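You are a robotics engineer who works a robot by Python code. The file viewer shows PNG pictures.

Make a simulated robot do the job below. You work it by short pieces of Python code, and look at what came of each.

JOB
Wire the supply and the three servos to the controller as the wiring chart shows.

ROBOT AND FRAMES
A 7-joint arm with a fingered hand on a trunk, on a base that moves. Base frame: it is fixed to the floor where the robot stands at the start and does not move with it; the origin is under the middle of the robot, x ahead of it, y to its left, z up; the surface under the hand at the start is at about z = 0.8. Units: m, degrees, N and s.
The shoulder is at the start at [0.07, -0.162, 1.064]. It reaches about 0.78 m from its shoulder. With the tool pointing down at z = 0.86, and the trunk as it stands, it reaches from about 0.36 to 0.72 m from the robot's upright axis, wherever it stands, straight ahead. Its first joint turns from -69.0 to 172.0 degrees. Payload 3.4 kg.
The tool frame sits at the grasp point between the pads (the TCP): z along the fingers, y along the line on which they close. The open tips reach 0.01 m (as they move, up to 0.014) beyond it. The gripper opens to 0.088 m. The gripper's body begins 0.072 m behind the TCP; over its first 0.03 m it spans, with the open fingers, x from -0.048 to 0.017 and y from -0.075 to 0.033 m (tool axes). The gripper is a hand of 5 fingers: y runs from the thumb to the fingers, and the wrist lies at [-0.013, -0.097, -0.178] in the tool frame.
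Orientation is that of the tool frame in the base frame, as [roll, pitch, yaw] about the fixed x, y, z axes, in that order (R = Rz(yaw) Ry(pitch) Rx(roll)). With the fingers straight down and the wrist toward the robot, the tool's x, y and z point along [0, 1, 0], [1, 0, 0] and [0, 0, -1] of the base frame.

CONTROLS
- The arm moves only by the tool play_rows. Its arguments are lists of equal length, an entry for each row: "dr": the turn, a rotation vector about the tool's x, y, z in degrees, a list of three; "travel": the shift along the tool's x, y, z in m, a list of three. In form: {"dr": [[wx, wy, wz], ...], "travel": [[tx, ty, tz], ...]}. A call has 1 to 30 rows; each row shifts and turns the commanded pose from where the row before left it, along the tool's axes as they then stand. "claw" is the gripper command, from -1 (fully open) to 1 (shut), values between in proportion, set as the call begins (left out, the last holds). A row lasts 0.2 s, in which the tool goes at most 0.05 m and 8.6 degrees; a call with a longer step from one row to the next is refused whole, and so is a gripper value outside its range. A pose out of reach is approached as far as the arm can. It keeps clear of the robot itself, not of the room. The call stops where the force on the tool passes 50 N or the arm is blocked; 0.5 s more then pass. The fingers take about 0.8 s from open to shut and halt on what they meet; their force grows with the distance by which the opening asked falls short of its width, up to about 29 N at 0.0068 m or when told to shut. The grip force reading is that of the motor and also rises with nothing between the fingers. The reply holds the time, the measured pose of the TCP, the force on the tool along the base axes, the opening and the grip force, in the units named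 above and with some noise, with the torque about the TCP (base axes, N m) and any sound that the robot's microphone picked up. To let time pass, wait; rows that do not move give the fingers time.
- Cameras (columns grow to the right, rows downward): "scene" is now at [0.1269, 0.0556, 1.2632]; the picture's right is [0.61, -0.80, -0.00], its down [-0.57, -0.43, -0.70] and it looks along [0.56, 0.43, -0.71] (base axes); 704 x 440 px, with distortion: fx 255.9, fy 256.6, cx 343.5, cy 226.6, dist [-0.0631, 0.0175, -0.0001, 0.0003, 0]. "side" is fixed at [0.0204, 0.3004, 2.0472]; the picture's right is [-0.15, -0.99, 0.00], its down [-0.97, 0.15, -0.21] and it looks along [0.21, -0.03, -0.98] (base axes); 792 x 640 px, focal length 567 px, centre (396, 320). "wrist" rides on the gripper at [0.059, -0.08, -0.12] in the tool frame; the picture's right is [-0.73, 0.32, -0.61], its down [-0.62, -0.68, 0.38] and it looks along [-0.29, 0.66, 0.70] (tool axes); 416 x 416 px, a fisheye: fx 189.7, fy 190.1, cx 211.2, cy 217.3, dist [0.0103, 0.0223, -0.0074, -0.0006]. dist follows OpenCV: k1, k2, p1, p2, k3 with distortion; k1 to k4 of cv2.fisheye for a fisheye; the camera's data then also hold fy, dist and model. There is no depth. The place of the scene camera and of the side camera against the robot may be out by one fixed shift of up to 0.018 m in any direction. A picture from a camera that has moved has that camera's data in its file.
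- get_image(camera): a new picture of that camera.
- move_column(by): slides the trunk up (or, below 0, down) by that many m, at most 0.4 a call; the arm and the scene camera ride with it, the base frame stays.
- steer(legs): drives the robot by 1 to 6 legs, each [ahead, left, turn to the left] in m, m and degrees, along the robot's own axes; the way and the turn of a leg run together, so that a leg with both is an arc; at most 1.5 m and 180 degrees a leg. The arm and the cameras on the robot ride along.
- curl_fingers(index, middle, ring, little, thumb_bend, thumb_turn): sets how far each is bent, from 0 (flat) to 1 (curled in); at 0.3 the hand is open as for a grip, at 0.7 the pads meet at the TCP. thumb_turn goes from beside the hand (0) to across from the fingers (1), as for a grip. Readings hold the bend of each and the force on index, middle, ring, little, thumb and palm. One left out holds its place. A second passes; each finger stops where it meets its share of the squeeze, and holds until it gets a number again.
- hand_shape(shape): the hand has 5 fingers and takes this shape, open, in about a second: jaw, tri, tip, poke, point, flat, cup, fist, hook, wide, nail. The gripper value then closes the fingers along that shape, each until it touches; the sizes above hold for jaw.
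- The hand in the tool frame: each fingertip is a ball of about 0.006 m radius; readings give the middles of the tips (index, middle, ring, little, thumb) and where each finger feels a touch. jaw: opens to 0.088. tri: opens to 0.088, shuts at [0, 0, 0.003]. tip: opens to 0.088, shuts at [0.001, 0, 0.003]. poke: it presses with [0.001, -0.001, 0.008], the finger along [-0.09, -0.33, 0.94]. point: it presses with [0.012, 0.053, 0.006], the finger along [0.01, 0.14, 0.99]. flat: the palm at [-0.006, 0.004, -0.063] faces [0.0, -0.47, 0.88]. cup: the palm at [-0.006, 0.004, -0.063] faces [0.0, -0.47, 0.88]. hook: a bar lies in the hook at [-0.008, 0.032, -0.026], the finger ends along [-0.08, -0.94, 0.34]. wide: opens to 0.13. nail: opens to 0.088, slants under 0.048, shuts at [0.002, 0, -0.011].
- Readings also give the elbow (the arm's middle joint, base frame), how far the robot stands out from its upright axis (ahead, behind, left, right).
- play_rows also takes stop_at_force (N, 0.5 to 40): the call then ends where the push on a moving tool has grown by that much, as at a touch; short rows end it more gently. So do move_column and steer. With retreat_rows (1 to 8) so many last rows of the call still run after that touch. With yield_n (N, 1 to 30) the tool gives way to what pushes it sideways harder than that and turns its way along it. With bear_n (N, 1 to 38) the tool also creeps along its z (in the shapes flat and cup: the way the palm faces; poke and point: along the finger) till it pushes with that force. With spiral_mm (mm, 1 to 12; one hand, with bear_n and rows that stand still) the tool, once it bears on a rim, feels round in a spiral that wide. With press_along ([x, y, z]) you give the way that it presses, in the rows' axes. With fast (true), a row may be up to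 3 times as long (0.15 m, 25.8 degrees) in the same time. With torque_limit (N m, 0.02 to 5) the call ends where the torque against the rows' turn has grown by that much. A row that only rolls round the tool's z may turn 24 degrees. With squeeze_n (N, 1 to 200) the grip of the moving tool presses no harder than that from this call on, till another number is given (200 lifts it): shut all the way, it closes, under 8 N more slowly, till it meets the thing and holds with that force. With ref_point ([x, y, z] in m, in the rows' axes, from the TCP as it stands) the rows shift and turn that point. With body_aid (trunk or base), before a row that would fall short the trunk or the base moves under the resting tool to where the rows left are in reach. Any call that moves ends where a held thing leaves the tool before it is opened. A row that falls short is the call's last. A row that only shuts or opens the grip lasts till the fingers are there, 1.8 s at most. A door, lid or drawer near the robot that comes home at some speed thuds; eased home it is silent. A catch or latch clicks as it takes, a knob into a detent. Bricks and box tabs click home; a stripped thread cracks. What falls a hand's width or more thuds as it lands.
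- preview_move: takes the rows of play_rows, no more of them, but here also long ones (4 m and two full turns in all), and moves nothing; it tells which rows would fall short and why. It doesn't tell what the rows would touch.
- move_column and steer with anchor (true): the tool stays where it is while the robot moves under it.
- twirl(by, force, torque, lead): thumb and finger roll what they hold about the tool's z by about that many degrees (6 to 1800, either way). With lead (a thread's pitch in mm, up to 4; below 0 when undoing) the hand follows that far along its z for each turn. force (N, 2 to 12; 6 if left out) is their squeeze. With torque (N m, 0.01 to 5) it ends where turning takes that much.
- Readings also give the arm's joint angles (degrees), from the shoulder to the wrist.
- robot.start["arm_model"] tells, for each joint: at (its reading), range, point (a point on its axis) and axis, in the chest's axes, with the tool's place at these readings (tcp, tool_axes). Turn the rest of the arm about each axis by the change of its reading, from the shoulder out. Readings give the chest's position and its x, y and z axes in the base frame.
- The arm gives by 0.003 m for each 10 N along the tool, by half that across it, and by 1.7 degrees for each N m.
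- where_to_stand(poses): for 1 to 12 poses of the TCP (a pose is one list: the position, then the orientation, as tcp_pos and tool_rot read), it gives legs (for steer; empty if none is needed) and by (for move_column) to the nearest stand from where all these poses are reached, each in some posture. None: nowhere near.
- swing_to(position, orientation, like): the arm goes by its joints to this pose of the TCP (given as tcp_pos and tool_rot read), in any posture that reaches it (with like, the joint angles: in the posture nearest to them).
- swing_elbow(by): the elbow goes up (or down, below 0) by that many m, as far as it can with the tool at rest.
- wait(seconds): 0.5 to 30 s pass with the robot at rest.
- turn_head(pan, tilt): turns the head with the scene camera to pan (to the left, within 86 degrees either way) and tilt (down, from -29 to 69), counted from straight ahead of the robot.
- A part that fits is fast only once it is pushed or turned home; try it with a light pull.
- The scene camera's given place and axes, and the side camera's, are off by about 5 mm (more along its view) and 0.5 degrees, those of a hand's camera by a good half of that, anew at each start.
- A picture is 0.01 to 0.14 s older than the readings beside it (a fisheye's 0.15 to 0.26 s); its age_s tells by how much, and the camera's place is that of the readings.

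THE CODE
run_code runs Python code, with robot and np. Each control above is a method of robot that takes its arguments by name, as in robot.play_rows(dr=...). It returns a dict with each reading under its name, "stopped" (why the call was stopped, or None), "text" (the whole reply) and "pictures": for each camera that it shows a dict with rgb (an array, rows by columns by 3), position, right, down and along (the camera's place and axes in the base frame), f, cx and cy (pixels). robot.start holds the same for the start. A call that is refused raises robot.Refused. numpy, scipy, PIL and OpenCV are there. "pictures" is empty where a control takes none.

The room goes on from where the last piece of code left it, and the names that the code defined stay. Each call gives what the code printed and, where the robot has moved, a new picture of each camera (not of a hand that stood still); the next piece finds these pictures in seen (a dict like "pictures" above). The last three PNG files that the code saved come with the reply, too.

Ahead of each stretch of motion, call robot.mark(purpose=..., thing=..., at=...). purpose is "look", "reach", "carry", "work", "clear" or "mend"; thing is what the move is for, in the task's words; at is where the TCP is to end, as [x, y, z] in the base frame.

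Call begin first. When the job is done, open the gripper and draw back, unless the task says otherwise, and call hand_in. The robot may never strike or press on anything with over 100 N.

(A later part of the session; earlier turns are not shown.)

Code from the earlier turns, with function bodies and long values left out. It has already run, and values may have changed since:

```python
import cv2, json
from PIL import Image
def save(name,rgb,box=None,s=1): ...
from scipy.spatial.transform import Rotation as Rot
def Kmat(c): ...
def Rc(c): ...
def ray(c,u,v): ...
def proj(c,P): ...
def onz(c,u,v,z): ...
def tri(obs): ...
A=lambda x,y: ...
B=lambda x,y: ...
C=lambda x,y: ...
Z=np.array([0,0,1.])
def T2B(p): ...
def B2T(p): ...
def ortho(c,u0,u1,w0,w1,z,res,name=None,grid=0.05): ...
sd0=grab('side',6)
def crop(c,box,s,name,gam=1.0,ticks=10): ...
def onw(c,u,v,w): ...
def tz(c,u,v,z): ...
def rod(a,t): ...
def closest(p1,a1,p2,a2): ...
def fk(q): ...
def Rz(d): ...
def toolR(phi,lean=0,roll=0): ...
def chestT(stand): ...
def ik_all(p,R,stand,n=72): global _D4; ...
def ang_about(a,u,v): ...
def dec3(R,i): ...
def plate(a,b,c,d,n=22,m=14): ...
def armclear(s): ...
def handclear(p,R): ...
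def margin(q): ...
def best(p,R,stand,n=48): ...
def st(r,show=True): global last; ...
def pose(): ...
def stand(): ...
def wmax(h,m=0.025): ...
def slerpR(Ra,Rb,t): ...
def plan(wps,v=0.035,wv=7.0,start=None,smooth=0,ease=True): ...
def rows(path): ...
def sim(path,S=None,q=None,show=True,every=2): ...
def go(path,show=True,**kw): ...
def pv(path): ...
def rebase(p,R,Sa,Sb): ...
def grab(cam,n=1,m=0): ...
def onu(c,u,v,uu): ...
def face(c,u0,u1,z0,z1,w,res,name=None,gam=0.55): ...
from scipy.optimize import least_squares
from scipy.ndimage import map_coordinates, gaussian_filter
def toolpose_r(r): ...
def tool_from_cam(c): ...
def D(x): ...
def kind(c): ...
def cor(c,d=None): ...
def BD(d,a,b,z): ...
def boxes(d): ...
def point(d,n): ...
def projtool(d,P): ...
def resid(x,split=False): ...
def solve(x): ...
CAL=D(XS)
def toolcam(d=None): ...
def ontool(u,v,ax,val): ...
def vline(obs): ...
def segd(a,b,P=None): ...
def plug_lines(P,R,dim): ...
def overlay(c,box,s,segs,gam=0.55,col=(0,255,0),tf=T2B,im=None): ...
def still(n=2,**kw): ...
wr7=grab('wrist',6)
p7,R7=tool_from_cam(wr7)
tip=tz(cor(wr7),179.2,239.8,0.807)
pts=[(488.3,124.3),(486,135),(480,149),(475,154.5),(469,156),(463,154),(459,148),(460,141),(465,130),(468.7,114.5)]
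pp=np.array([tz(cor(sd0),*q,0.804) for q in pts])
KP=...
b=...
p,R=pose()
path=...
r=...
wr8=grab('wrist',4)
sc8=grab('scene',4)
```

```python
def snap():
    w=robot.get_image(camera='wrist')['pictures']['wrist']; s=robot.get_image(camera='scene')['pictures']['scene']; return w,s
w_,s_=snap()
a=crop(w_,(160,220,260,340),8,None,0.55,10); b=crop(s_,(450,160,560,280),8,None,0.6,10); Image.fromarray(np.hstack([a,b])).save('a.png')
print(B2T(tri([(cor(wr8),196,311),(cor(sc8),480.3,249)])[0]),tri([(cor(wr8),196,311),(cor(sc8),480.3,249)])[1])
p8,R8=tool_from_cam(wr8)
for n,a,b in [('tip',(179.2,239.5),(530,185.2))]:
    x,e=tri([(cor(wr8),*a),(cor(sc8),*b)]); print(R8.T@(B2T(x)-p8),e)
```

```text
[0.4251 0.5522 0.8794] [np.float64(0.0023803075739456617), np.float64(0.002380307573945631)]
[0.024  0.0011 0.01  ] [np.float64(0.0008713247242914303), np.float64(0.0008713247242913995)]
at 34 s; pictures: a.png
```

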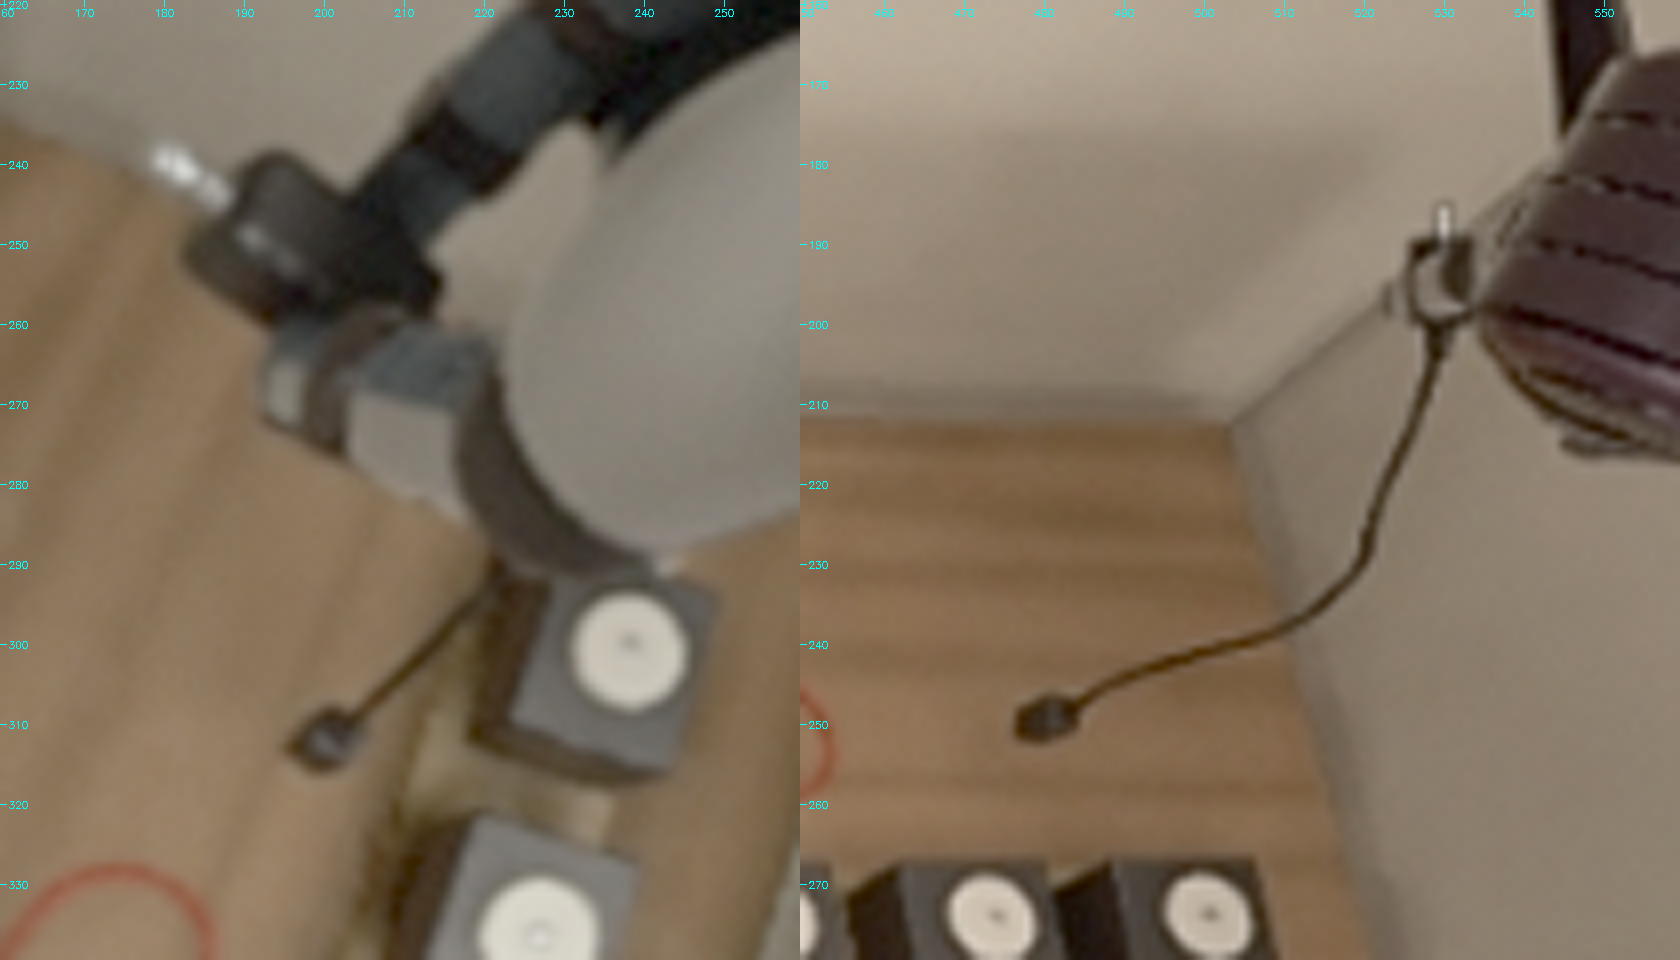

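```python
r=robot.steer(legs=[[0.0,0.45,0]]); st(r)
p,R=pose()
path=plan([((-0.03,0.54,1.16),toolR(90,-27,5)),((-0.035,0.47,1.155),toolR(90,-25,5))],v=0.02,smooth=8); q=sim(path); pv(path)
```

```text
t 36.2 stop None p [-0.0223  0.5862  1.1292] phi 88.2 zdir [-0.07   0.422 -0.904] F [-0.6  0.3 -0.1] w 0.0092 gf 20.0
   q [89.6, 84.2, -121.0, 119.4, 31.8, -73.9, 154.5] el [0.017 0.308 1.418] stand [-0.451  0.179 90.141  1.433]
0 [-0.024  0.579  1.134] err 0.000 [  90.   86. -121.  121.   31.  -74.  154.] el [0.01 0.29 1.42] arm 0.199 hand 0.133
2 [-0.028  0.549  1.154] err 0.000 [  91.   93. -120.  129.   30.  -77.  152.] el [0.02 0.26 1.42] arm 0.232 hand 0.166
4 [-0.032  0.515  1.158] err 0.000 [  91.  100. -120.  135.   28.  -78.  151.] el [0.02 0.22 1.42] arm 0.265 hand 0.187
6 [-0.034  0.479  1.156] err 0.000 [  89.  106. -121.  140.   25.  -78.  150.] el [0.01 0.19 1.42] arm 0.290 hand 0.170
7 [-0.035  0.47   1.155] err 0.000 [  88.  108. -121.  141.   24.  -78.  149.] el [0.01 0.18 1.42] arm 0.288 hand 0.167
every row is in reach
fingertips at the last pose, as now bent (base frame): [[0.386, 0.273, 1.152], [0.357, 0.264, 1.197], [0.343, 0.258, 1.196], [0.334, 0.253, 1.195], [0.375, 0.29, 1.154]]
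at 37 s; pictures: scene, wrist, side
```

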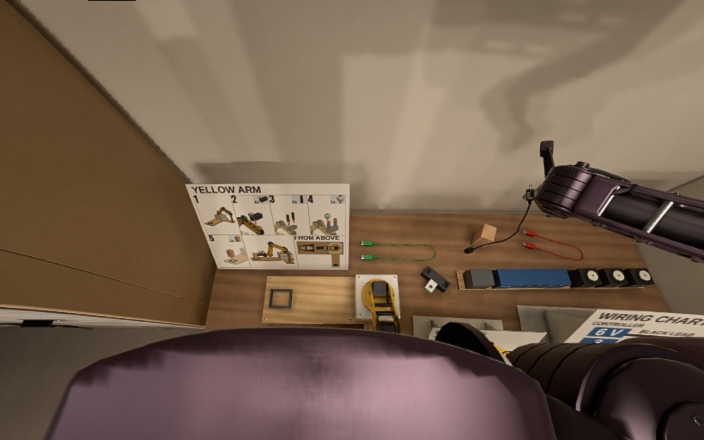

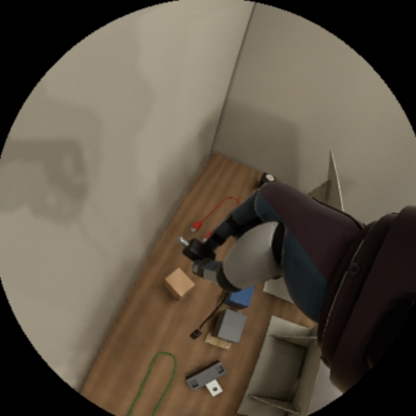

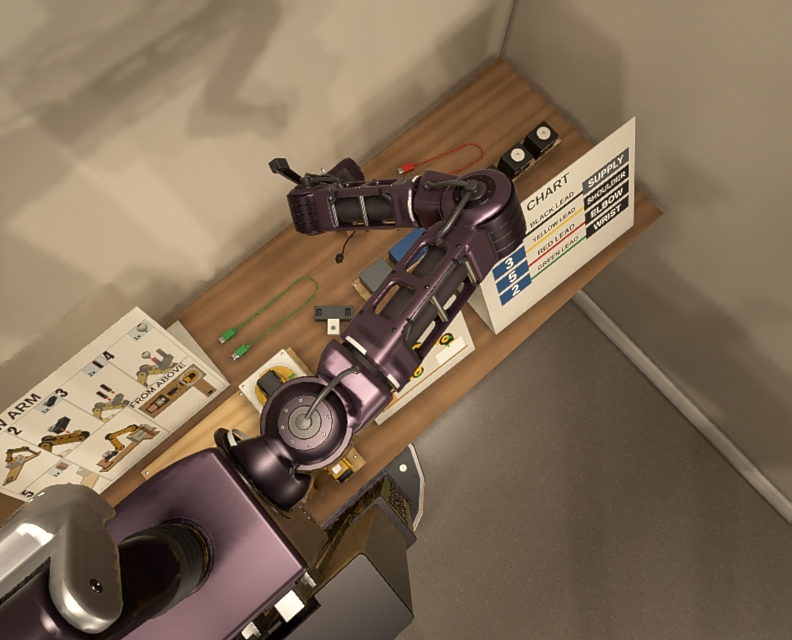

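```python
S=stand()
for z in (1.30,1.36,1.43):
    SS=ik_all(np.array((0.047,0.425,0.83)),toolR(90,0,5),(S[0],S[1],S[2],z),24)
    for s in SS:
        if s['q'][5]<0 and s['q'][1]>-10: print(z,s['q'].round(),s['el'].round(2),round(armclear(s),3),round(margin(s['q'])))
pA=plan([((-0.03,0.54,1.155),toolR(90,-27,5)),((-0.03,0.47,1.15),toolR(90,-25,5)),((-0.03,0.465,1.075),toolR(90,-20,5)),((-0.025,0.425,1.03),toolR(90,-15,5)),((0.02,0.43,0.96),toolR(90,-5,5))],v=0.02,smooth=8); q=sim(pA); pv(pA)
S2=(S[0],S[1],S[2],1.34)
pB=plan([((0.047,0.42,0.83),toolR(90,0,5))],start=(np.array((0.02,0.43,0.867)),toolR(90,-5,5)),v=0.02); sim(pB,S2,q);
```

```text
1.3 [-31.  47.  11.  98.  16. -75.  98.] [-0.06  0.17  1.11] 0.021 6
1.3 [-27.  37.  19.  98.  10. -78.  86.] [-0.1   0.16  1.08] 0.011 3
1.3 [-22.  28.  27.  98.   3. -79.  74.] [-0.14  0.17  1.04] 0.001 2
1.3 [-16.  19.  36.  98.  -3. -79.  62.] [-0.18  0.19  1.02] -0.007 2
1.3 [ -9.  11.  45.  98.  -9. -78.  49.] [-0.21  0.22  1.  ] -0.014 3
1.3 [ -1.   4.  54.  98. -15. -75.  37.] [-0.25  0.26  0.99] -0.02 6
1.3 [  8.  -1.  65.  98. -21. -71.  25.] [-0.27  0.3   1.  ] -0.022 10
1.3 [ 18.  -5.  76.  98. -25. -67.  13.] [-0.29  0.35  1.01] -0.028 14
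1.3 [ 28.  -6.  88.  98. -29. -61.   1.] [-0.3   0.4   1.03] -0.023 17
1.3 [ 38.  -5. 100.  98. -31. -55. -12.] [-0.29  0.44  1.05] 0.022 18
1.3 [ 48.  -3. 111.  98. -32. -49. -25.] [-0.28  0.47  1.09] 0.05 20
1.3 [ 58.   2. 122.  98. -30. -42. -39.] [-0.26  0.5   1.12] 0.05 25
1.3 [ 66.   8. 132.  98. -26. -37. -56.] [-0.23  0.52  1.16] 0.05 15
1.3 [ 73.  16. 141.  98. -18. -32. -76.] [-0.19  0.52  1.2 ] 0.05 6
1.3 [  43.   82. -104.   98.   31.  -55.  147.] [0.01 0.29 1.24] 0.05 25
1.3 [164. 102. 145.  98.  29. -61. 135.] [0.01 0.25 1.22] 0.047 2
1.3 [-16.  78. -35.  98.  29. -61. 135.] [0.01 0.25 1.22] 0.047 20
1.3 [-31.  68. -11.  98.  25. -66. 122.] [-0.01  0.21  1.18] 0.04 15
1.3 [-33.  58.   1.  98.  21. -71. 111.] [-0.03  0.19  1.15] 0.031 10
1.36 [-23.  43.   3.  85.  10. -66.  99.] [-0.08  0.19  1.14] 0.03 15
1.36 [-21.  34.  14.  85.   5. -67.  87.] [-0.11  0.18  1.12] 0.023 14
1.36 [-18.  25.  24.  85.  -1. -68.  75.] [-0.15  0.19  1.09] 0.017 13
1.36 [-13.  17.  34.  85.  -7. -67.  63.] [-0.19  0.21  1.07] 0.012 14
1.36 [ -7.  10.  44.  85. -13. -65.  52.] [-0.22  0.23  1.06] 0.01 16
1.36 [ -0.   4.  55.  85. -18. -62.  40.] [-0.25  0.27  1.05] 0.01 19
1.36 [  8.  -1.  67.  85. -22. -58.  28.] [-0.27  0.3   1.06] -0.009 22
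1.36 [ 17.  -4.  79.  85. -26. -54.  16.] [-0.28  0.34  1.07] -0.014 19
1.36 [ 26.  -4.  91.  85. -29. -49.   4.] [-0.29  0.39  1.08] 0.014 19
1.36 [ 36.  -3. 104.  85. -30. -44.  -9.] [-0.28  0.42  1.1 ] 0.05 20
1.36 [ 44.  -0. 116.  85. -29. -38. -23.] [-0.27  0.46  1.13] 0.05 23
1.36 [ 52.   5. 127.  85. -26. -33. -40.] [-0.24  0.48  1.16] 0.05 20
1.36 [ 59.  11. 138.  85. -20. -29. -59.] [-0.21  0.5   1.19] 0.05 9
1.36 [  50.   70. -124.   85.   30.  -46.  159.] [-0.01  0.34  1.27] 0.05 13
1.36 [ 22.  72. -85.  85.  28. -51. 146.] [-0.01  0.3   1.25] 0.05 26
1.36 [ -4.  69. -49.  85.  25. -56. 134.] [-0.01  0.26  1.23] 0.048 25
1.36 [-17.  61. -25.  85.  21. -60. 122.] [-0.03  0.23  1.2 ] 0.043 21
1.36 [-22.  52.  -9.  85.  16. -64. 110.] [-0.05  0.2   1.17] 0.037 17
1.43 [-13.  36.  -3.  64.   4. -53.  98.] [-0.11  0.22  1.18] 0.04 28
1.43 [-12.  29.  10.  64.  -2. -53.  87.] [-0.14  0.22  1.16] 0.037 28
1.43 [-10.  22.  22.  64.  -8. -52.  77.] [-0.16  0.23  1.15] 0.034 29
1.43 [ -6.  16.  34.  64. -13. -51.  66.] [-0.19  0.24  1.14] 0.034 30
1.43 [ -1.  10.  46.  64. -19. -49.  55.] [-0.22  0.26  1.13] 0.034 32
1.43 [  4.   6.  58.  64. -24. -45.  44.] [-0.24  0.29  1.13] 0.038 29
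1.43 [ 11.   3.  71.  64. -28. -42.  33.] [-0.25  0.32  1.13] 0.042 26
1.43 [ 18.   1.  84.  64. -31. -37.  22.] [-0.26  0.35  1.14] 0.047 24
1.43 [ 25.   1.  97.  64. -33. -33.   9.] [-0.26  0.38  1.15] 0.05 24
1.43 [ 32.   3. 110.  64. -34. -28.  -5.] [-0.25  0.41  1.17] 0.05 26
1.43 [ 39.   6. 122.  64. -31. -23. -21.] [-0.24  0.43  1.18] 0.05 25
1.43 [ 45.  11. 135.  64. -24. -19. -42.] [-0.22  0.45  1.2 ] 0.05 12
1.43 [ 49.  16. 147.  64. -12. -17. -68.] [-0.19  0.46  1.22] 0.05 0
1.43 [  40.   56. -125.   64.   32.  -36.  164.] [-0.05  0.36  1.27] 0.05 8
1.43 [  28.   59. -102.   64.   30.  -40.  152.] [-0.04  0.33  1.27] 0.05 20
1.43 [ 14.  59. -77.  64.  26. -44. 141.] [-0.04  0.3   1.25] 0.05 31
1.43 [  2.  55. -53.  64.  21. -47. 130.] [-0.05  0.27  1.24] 0.049 34
1.43 [ -6.  50. -34.  64.  16. -50. 119.] [-0.06  0.25  1.22] 0.046 31
1.43 [-11.  44. -17.  64.  10. -52. 109.] [-0.08  0.23  1.2 ] 0.043 29
0 [-0.024  0.578  1.134] err 0.000 [  90.   86. -121.  121.   31.  -74.  154.] el [0.02 0.29 1.42] arm 0.200 hand 0.135
2 [-0.029  0.543  1.152] err 0.000 [  91.   94. -120.  130.   29.  -77.  153.] el [0.02 0.25 1.42] arm 0.238 hand 0.172
4 [-0.03   0.504  1.152] err 0.000 [  90.  101. -121.  136.   26.  -77.  151.] el [0.02 0.21 1.42] arm 0.275 hand 0.177
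6 [-0.03  0.47  1.14] err 0.000 [  87.  106. -123.  138.   22.  -76.  151.] el [0.01 0.19 1.42] arm 0.277 hand 0.154
8 [-0.03   0.467  1.101] err 0.000 [  86.  100. -130.  134.   18.  -73.  157.] el [0.02 0.22 1.42] arm 0.251 hand 0.133
10 [-0.029  0.455  1.064] err 0.000 [  83.   94. -136.  129.   16.  -71.  163.] el [0.02 0.24 1.41] arm 0.218 hand 0.115
12 [-0.025  0.43   1.035] err 0.000 [  80.   91. -140.  126.   13.  -68.  168.] el [0.02 0.26 1.41] arm 0.190 hand 0.095
14 [-0.006  0.427  1.001] err 0.000 [  77.   85. -143.  117.   16.  -63.  169.] el [0.01 0.29 1.4 ] arm 0.164 hand 0.074
16 [0.015 0.429 0.968] err 0.000 [  74.   78. -144.  106.   22.  -56.  168.] el [0.01 0.32 1.39] arm 0.141 hand 0.065
17 [0.02 0.43 0.96] err 0.000 [  73.   76. -144.  103.   23.  -54.  168.] el [0.   0.33 1.39] arm 0.136 hand 0.064
every row is in reach
fingertips at the last pose, as now bent (base frame): [[0.382, 0.205, 0.956], [0.367, 0.205, 1.009], [0.354, 0.198, 1.013], [0.345, 0.194, 1.016], [0.371, 0.222, 0.959]]
0 [0.025 0.428 0.861] err 0.000 [  73.   75. -144.  101.   24.  -52.  168.] el [0.   0.33 1.29] arm 0.056 hand 0.040
2 [0.042 0.422 0.836] err 0.000 [  68.   71. -145.   93.   28.  -46.  167.] el [-0.01  0.35  1.28] arm 0.047 hand 0.040
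3 [0.047 0.42  0.83 ] err 0.000 [  67.   69. -146.   90.   29.  -45.  166.] el [-0.01  0.35  1.27] arm 0.045 hand 0.041
at 39 s; pictures: scene, wrist, side
```

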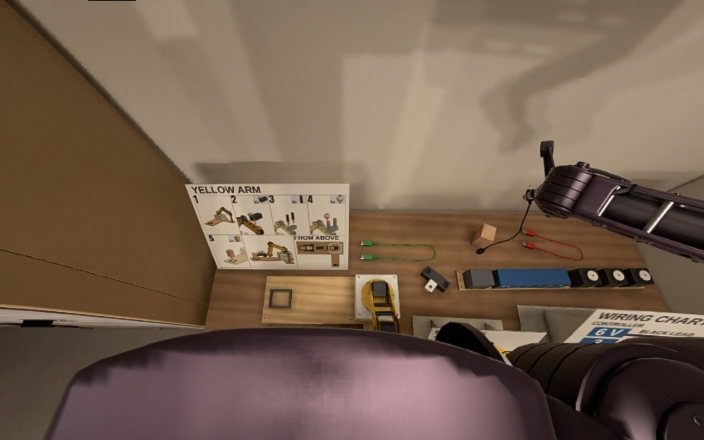

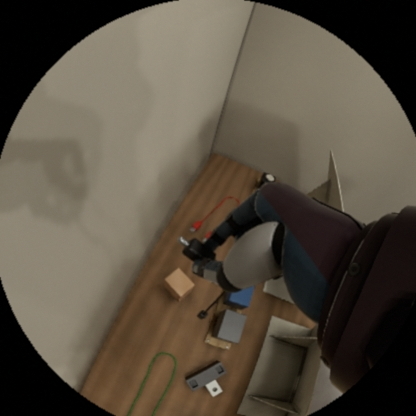

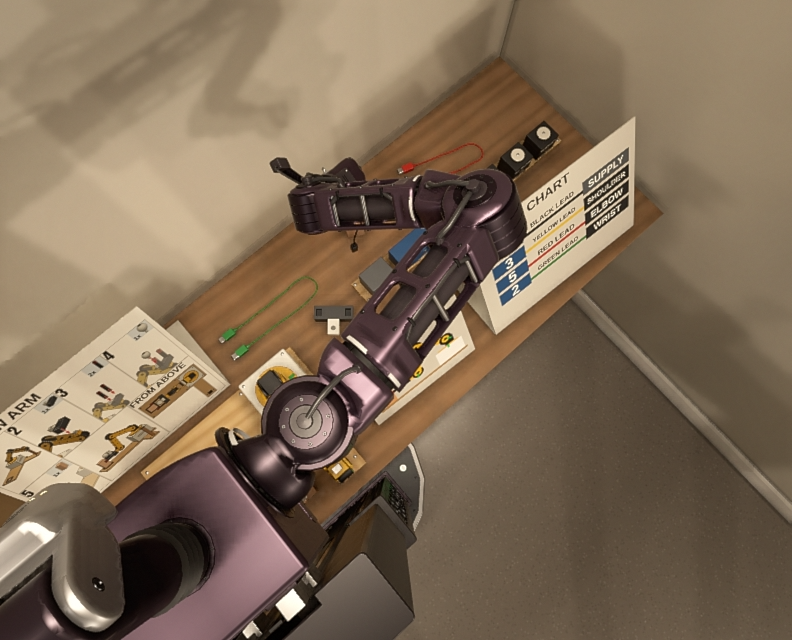

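```python
path=plan([((-0.025,0.54,1.155),toolR(90,-27,5)),((-0.025,0.462,1.15),toolR(90,-25,5))],v=0.018,smooth=8)
r=go(path)
r=robot.move_column(by=-0.07); st(r)
def view2(wb=(120,200,330,416),sb=(400,170,600,340),name='a.png'):
    global w_,s_
    w_,s_=snap(); a=crop(w_,wb,900/(wb[3]-wb[1]),None,0.55,10); b=crop(s_,sb,900/(sb[3]-sb[1]),None,0.6,10); h=min(len(a),len(b)); Image.fromarray(np.hstack([a[:h],b[:h]])).save(name)
view2()
```

```text
t 42.3 stop None p [-0.0231  0.4626  1.149 ] phi 87.5 zdir [-0.081  0.426 -0.901] F [-0.2  0.5  0.4] w 0.0092 gf 20.5
   q [90.9, 109.3, -125.8, 140.3, 21.0, -76.4, 148.8] el [0.012 0.171 1.42 ] stand [-0.445  0.178 90.146  1.438]
t 44.0 stop None p [-0.0245  0.4627  1.0802] phi 87.5 zdir [-0.081  0.426 -0.901] F [ 0.1  0.4 -0.2] w 0.0092 gf 20.0
   q [91.5, 109.0, -126.8, 140.0, 20.5, -76.4, 149.3] el [0.014 0.173 1.352] stand [-0.446  0.178 90.146  1.371]
at 44 s; pictures: scene, wrist, side, a.png
```

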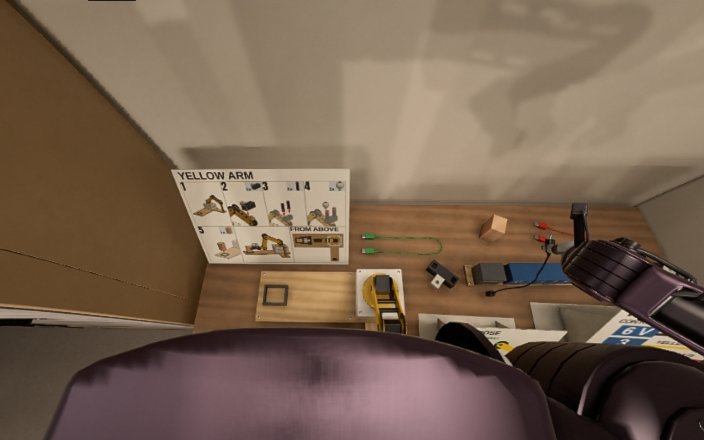

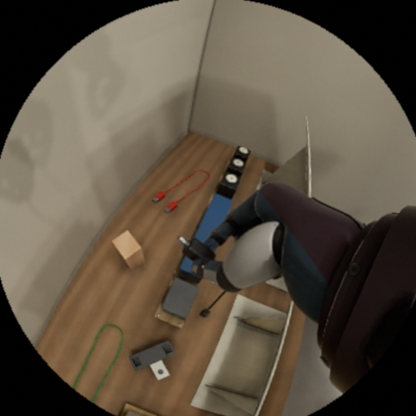

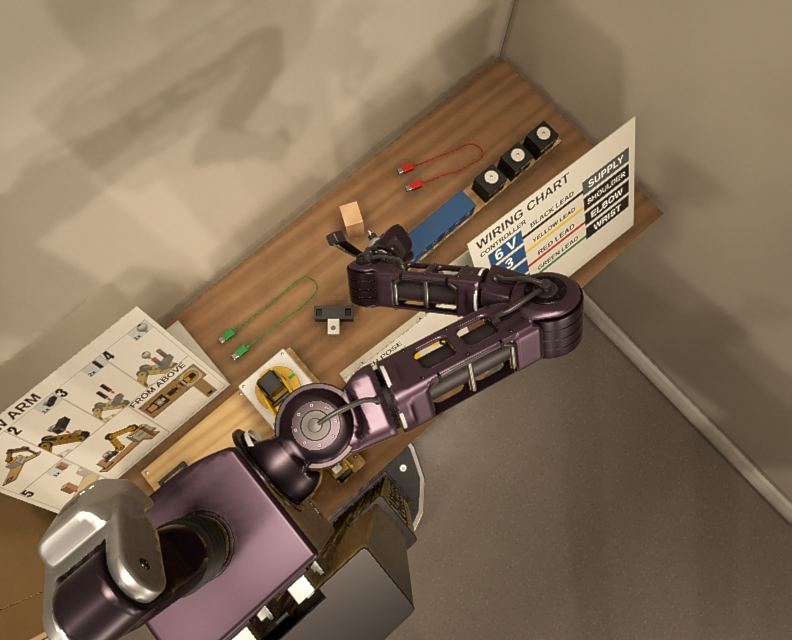

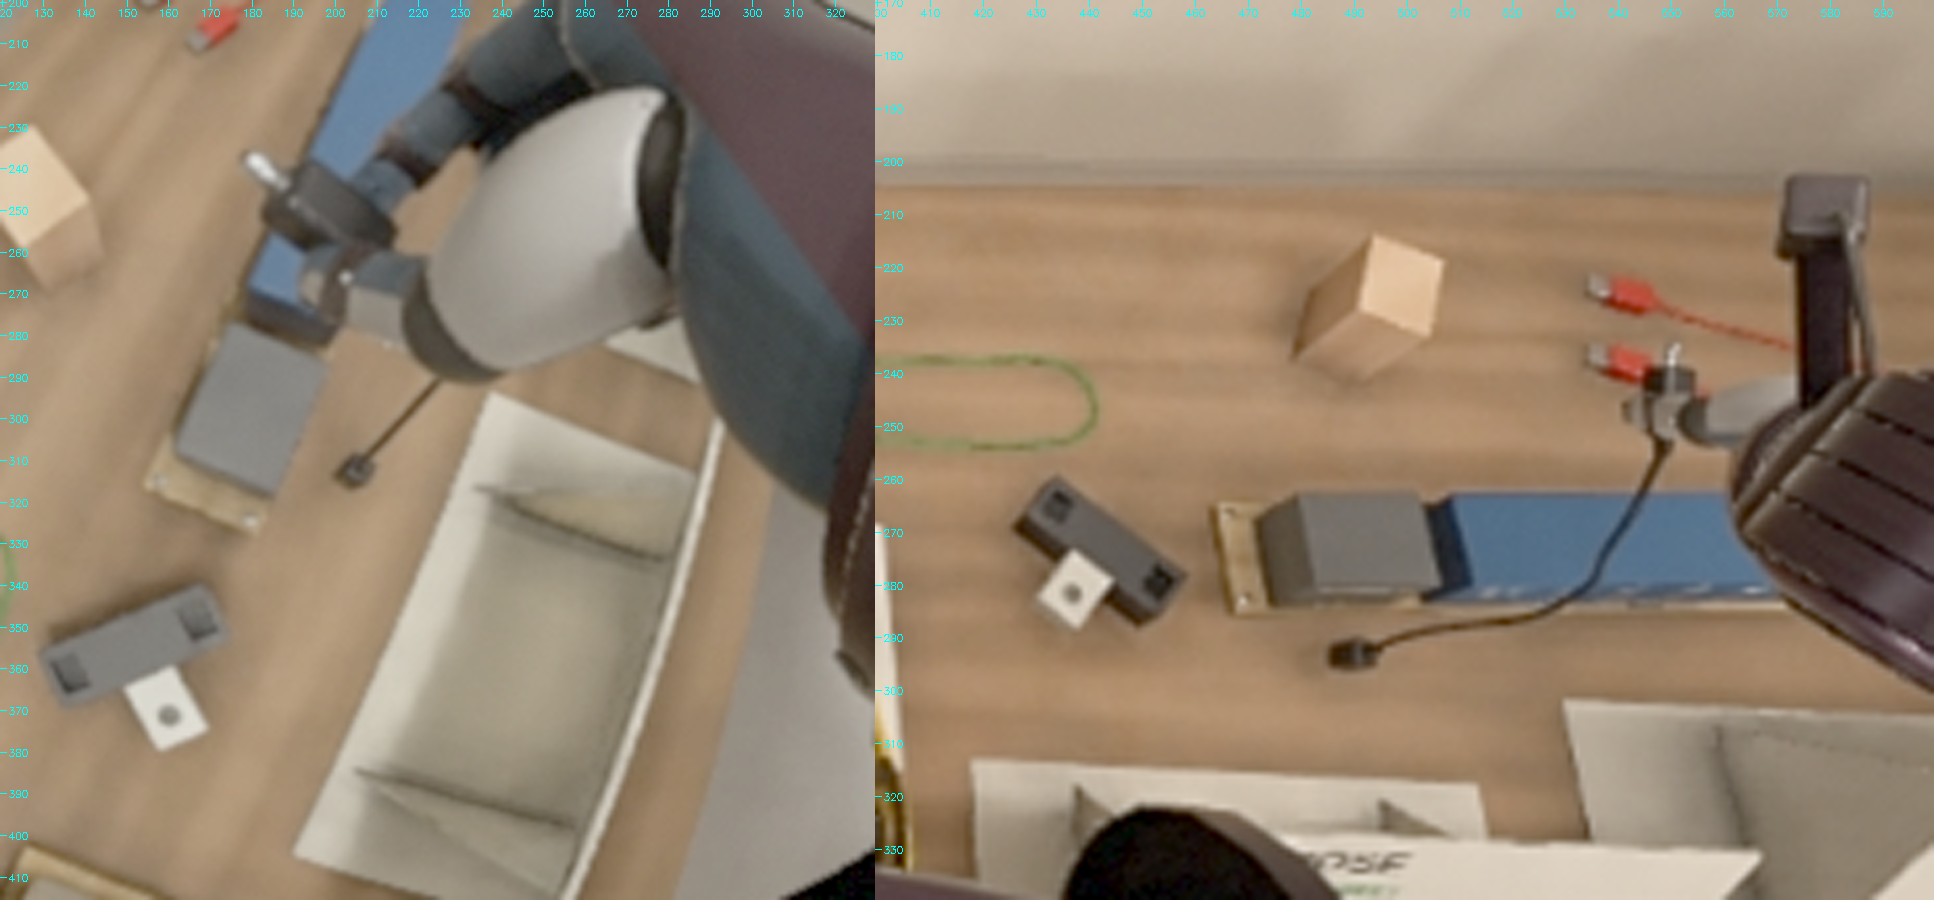

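```python
x,e=tri([(cor(w_),204.5,312),(cor(s_),489.5,293.3)]); print(B2T(x),e)
r=robot.move_column(by=-0.025); st(r)
path=plan([((-0.025,0.425,1.02),toolR(89,-20,5)),((-0.01,0.405,0.975),toolR(89,-10,5)),((0.025,0.405,0.92),toolR(90,-3,5))],v=0.015,smooth=8); sim(path)
r=go(path); view2(wb=(120,200,330,416),sb=(420,190,620,350))
```

```text
[-0.0252  0.4156  0.8275] [np.float64(0.002135153456966301), np.float64(0.002135153456966319)]
t 45.4 stop None p [-0.0258  0.4637  1.0546] phi 87.4 zdir [-0.08   0.426 -0.901] F [-0.3 -0.8 -0.4] w 0.0093 gf 20.0
   q [91.0, 109.0, -126.1, 140.1, 20.8, -76.3, 149.2] el [0.013 0.17  1.329] stand [-0.445  0.177 90.146  1.346]
0 [-0.026  0.458  1.05 ] err 0.000 [  91.  108. -128.  140.   20.  -76.  150.] el [0.01 0.17 1.33] arm 0.194 hand 0.108
2 [-0.025  0.438  1.031] err 0.000 [  89.  109. -131.  139.   18.  -75.  151.] el [0.01 0.17 1.33] arm 0.178 hand 0.092
4 [-0.022  0.421  1.01 ] err 0.000 [  87.  107. -134.  137.   17.  -74.  152.] el [0.02 0.17 1.33] arm 0.161 hand 0.068
6 [-0.014  0.41   0.986] err 0.000 [  86.  104. -137.  132.   20.  -73.  151.] el [0.02 0.19 1.33] arm 0.143 hand 0.049
8 [-0.001  0.405  0.961] err 0.000 [  86.   99. -139.  126.   22.  -70.  151.] el [0.02 0.21 1.33] arm 0.124 hand 0.037
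10 [0.014 0.405 0.938] err 0.000 [  85.   95. -142.  119.   24.  -65.  152.] el [0.02 0.24 1.33] arm 0.106 hand 0.034
12 [0.025 0.405 0.92 ] err 0.000 [  84.   90. -144.  114.   26.  -61.  152.] el [0.02 0.26 1.32] arm 0.093 hand 0.035
t 48.4 stop None p [0.0257 0.404  0.92  ] phi 89.7 zdir [-0.092  0.053 -0.994] F [-0.7 -0.4  0. ] w 0.0093 gf 19.9
   q [74.1, 91.0, -134.4, 114.5, 25.6, -61.5, 151.8] el [0.023 0.259 1.324] stand [-0.445  0.178 90.146  1.347]
at 48 s; pictures: scene, wrist, side, a.png
```

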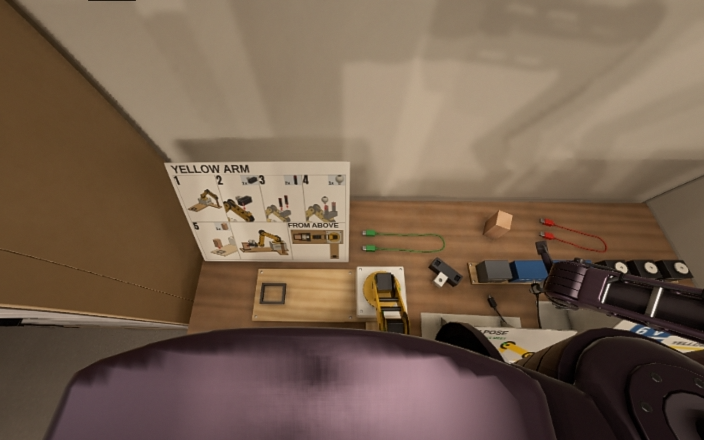

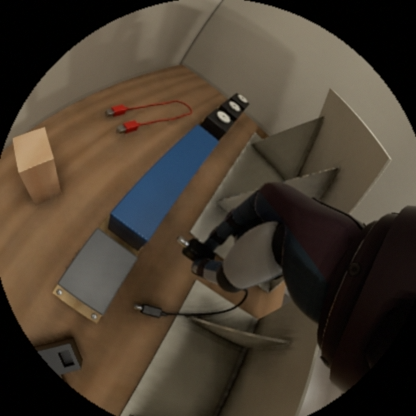

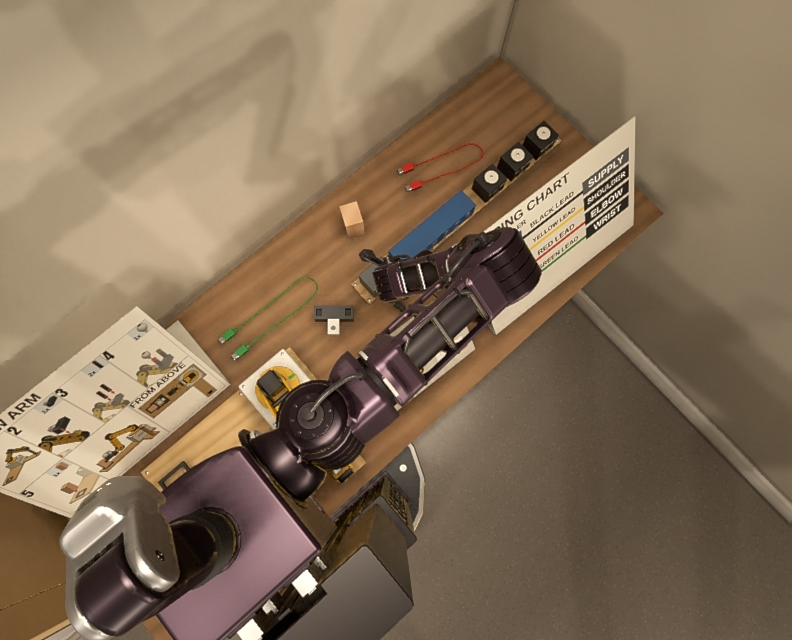

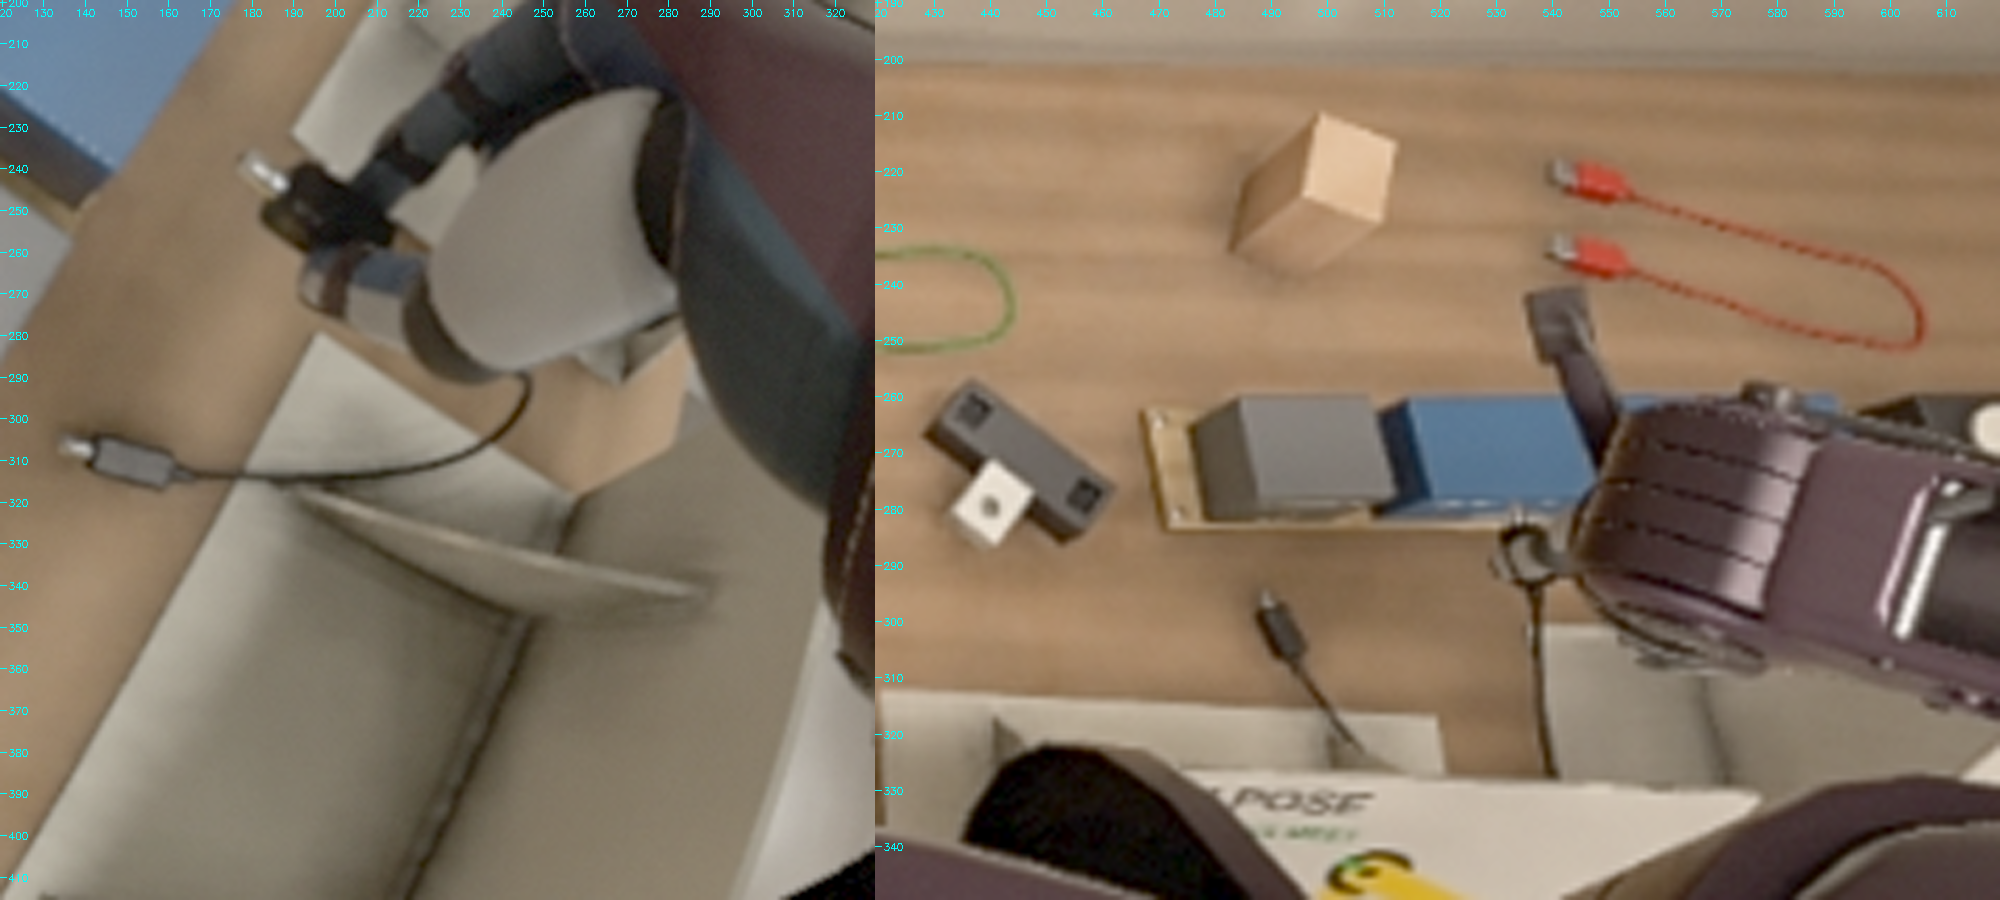

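```python
HANDM=np.zeros((416,416),np.uint8)
cv2.fillPoly(HANDM,[np.array([(166,232),(178,224),(200,224),(228,198),(262,176),(290,176),(365,215),(416,195),(416,416),(325,416),(310,330),(282,292),(238,304),(205,296),(184,282),(170,258)],np.int32)],1)
yy,xx=np.mgrid[:416,:416]; HANDM[np.hypot(xx-211,yy-217)>205]=1
def edges_of(d):
    E={}
    for b,(a0,a1,dp,h) in boxes(d).items():
        for n,(p,q,f1,f2) in dict(tF=('FLt','FRt','t','F'),tB=('BLt','BRt','t','B'),tL=('FLt','BLt','t','L'),tR=('FRt','BRt','t','R'),vFL=('FLt','FLb','F','L'),vFR=('FRt','FRb','F','R'),vBL=('BLt','BLb','B','L'),vBR=('BRt','BRb','B','R'),bF=('FLb','FRb','F','F'),bL=('FLb','BLb','L','L'),bR=('FRb','BRb','R','R'),bB=('BLb','BRb','B','B')).items():
            E[b+n]=(b+'.'+p,b+'.'+q,f1,f2)
    return E
EDG=edges_of(CAL); FN=dict(t=Z,F=np.array([0,-1.,0]),B=np.array([0,1.,0]),L=np.array([-1.,0,0]),R=np.array([1.,0,0]))
def occluded(d,cam,P):
    occ=np.zeros(len(P),bool); t=np.radians(d['th']); M=Rz(d['th']).T; o=np.array([0.22,d['w0'],0]); c=M@(cam-o)+[0.22,0,0]; Q=(P-o)@M.T+[0.22,0,0]; D_=Q-c
    for a0,a1,dp,h in boxes(d).values():
        lo=np.array([a0,0,d['hb']])+0.0004; hi=np.array([a1,dp,h])-0.0004
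        t1=(lo-c)/D_; t2=(hi-c)/D_; tn=np.minimum(t1,t2).max(1); tf=np.maximum(t1,t2).min(1); occ|=(tn<tf)&(tn<0.999)
    return occ
def shiftcam(c,dl):
    o=dict(c); o['position']=c['position']+T2B(dl[:3]); M=Rot.from_rotvec(np.radians(T2B(dl[3:]))).as_matrix()@Rc(c).T; o['right'],o['down'],o['along']=M.T; return o
def find_edges(c,d,rng=3.0,maxd=0.4,mask=None,skip=()):
    "c: corrected camera"
    im=gaussian_filter(np.sqrt(c['rgb'].astype(float)/255),(0.5,0.5,0)); cam=B2T(c['position']); out=[]; mask=HANDM if mask is None else mask
    for n,(p,q,f1,f2) in EDG.items():
        if n in skip: continue
        a,b=point(d,p),point(d,q); mid=(a+b)/2; vw=(cam-mid)/np.linalg.norm(cam-mid); v1,v2=FN[f1]@vw,FN[f2]@vw
        if max(v1,v2)<0.12 or (0<min(v1,v2)<0.1): continue
        L=np.linalg.norm(b-a); t=np.arange(0.005,L-0.004,0.004)/L; P=a+t[:,None]*(b-a)
        x=proj(c,T2B(P)); x2=proj(c,T2B(P+(b-a)/L*0.001)); tg=x2-x; tg/=np.linalg.norm(tg,axis=1)[:,None]; nr=np.stack([-tg[:,1],tg[:,0]],1)
        ok=~occluded(d,cam,P)&(np.linalg.norm(P-cam,axis=1)<maxd)&(x.min(1)>4)&(x.max(1)<411)
        s=np.arange(-rng,rng+.01,0.25); got=[]
        for i in np.where(ok)[0]:
            if mask[int(x[i,1]),int(x[i,0])]: continue
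            pts=x[i]+s[:,None,None]*nr[i]+np.array([-1,0,1])[None,:,None]*tg[i]
            pr=np.stack([map_coordinates(im[...,k],[pts[...,1],pts[...,0]],order=1).mean(1) for k in range(3)],1)
            g=np.linalg.norm(pr[4:]-pr[:-4],axis=1); j=np.argmax(g)
            if j==0 or j==len(g)-1 or g[j]<0.03: continue
            w=np.clip(g-0.7*g[j],0,None)*(abs(np.arange(len(g))-j)<=5); got.append((t[i],x[i]+nr[i]*(w@s[2:-2]/w.sum()),nr[i]))
        if len(got)>=3: out.append((n,np.array([g[0] for g in got]),np.array([g[1] for g in got]),np.array([g[2] for g in got])))
    return out
def eres(c,d,eo):
    P=[];M=[];N=[];Wt=[]
    for n,t,m,nr in eo:
        a,b=point(d,EDG[n][0]),point(d,EDG[n][1]); P.append(a+t[:,None]*(b-a)); M.append(m); N.append(nr); Wt.append(np.full(len(t),1/(0.35*np.sqrt(max(1,len(t)/3)))))
    return ((proj(c,T2B(np.vstack(P)))-np.vstack(M))*np.vstack(N)).sum(1),np.concatenate(Wt)
DS=np.array([.001,.001,.001,.12,.12,.12])
def register(c0,name=None,box=None,s=5,mask=None,skip=(),extra=(),prior=1.5):
    c=cor(c0); dl=np.zeros(6)
    for rng in (5,3,2.5):
        eo=find_edges(shiftcam(c,dl),CAL,rng,mask=mask,skip=skip)
        def f(x):
            r,w=eres(shiftcam(c,x),CAL,eo); return np.r_[r*w,x/(DS*[prior,prior,prior,1,1,1])]
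        dl=least_squares(f,dl,x_scale=DS,loss='soft_l1',f_scale=0.7).x
    cc=shiftcam(c,dl); r,w=eres(cc,CAL,eo); print('reg mm/deg',(dl*[1e3,1e3,1e3,1,1,1]).round(2),'n',len(r),'mad %.2f'%np.median(abs(r)))
    if name:
        im=overlay(cc,box,s,list(extra),col=(255,0,255))
        for n,t,m,nr in eo:
            a,b=point(CAL,EDG[n][0]),point(CAL,EDG[n][1]); overlay(cc,box,s,[(a,b)],im=im)
            for q in m: cv2.circle(im,tuple(int(v) for v in (q-box[:2]+.5)*s),2,(255,0,0),-1)
        Image.fromarray(im).save(name)
    p,R=tool_from_cam(c0); cam=B2T(c['position']); dR=Rot.from_rotvec(np.radians(dl[3:])).as_matrix()
    return cc,cam+dl[:3]+dR@(p-cam),dR@R,eo
wr9=grab('wrist',6)
cc,pe,Re,eo=register(wr9,'a.png',(40,90,260,340),5); print(pe,pose()[0])
```

```text
reg mm/deg [ 2.82  1.38 -5.26  0.14  0.06  0.04] n 201 mad 0.28
[0.031  0.407  0.9149] [0.0257 0.404  0.92  ]
at 48 s; pictures: a.png
```

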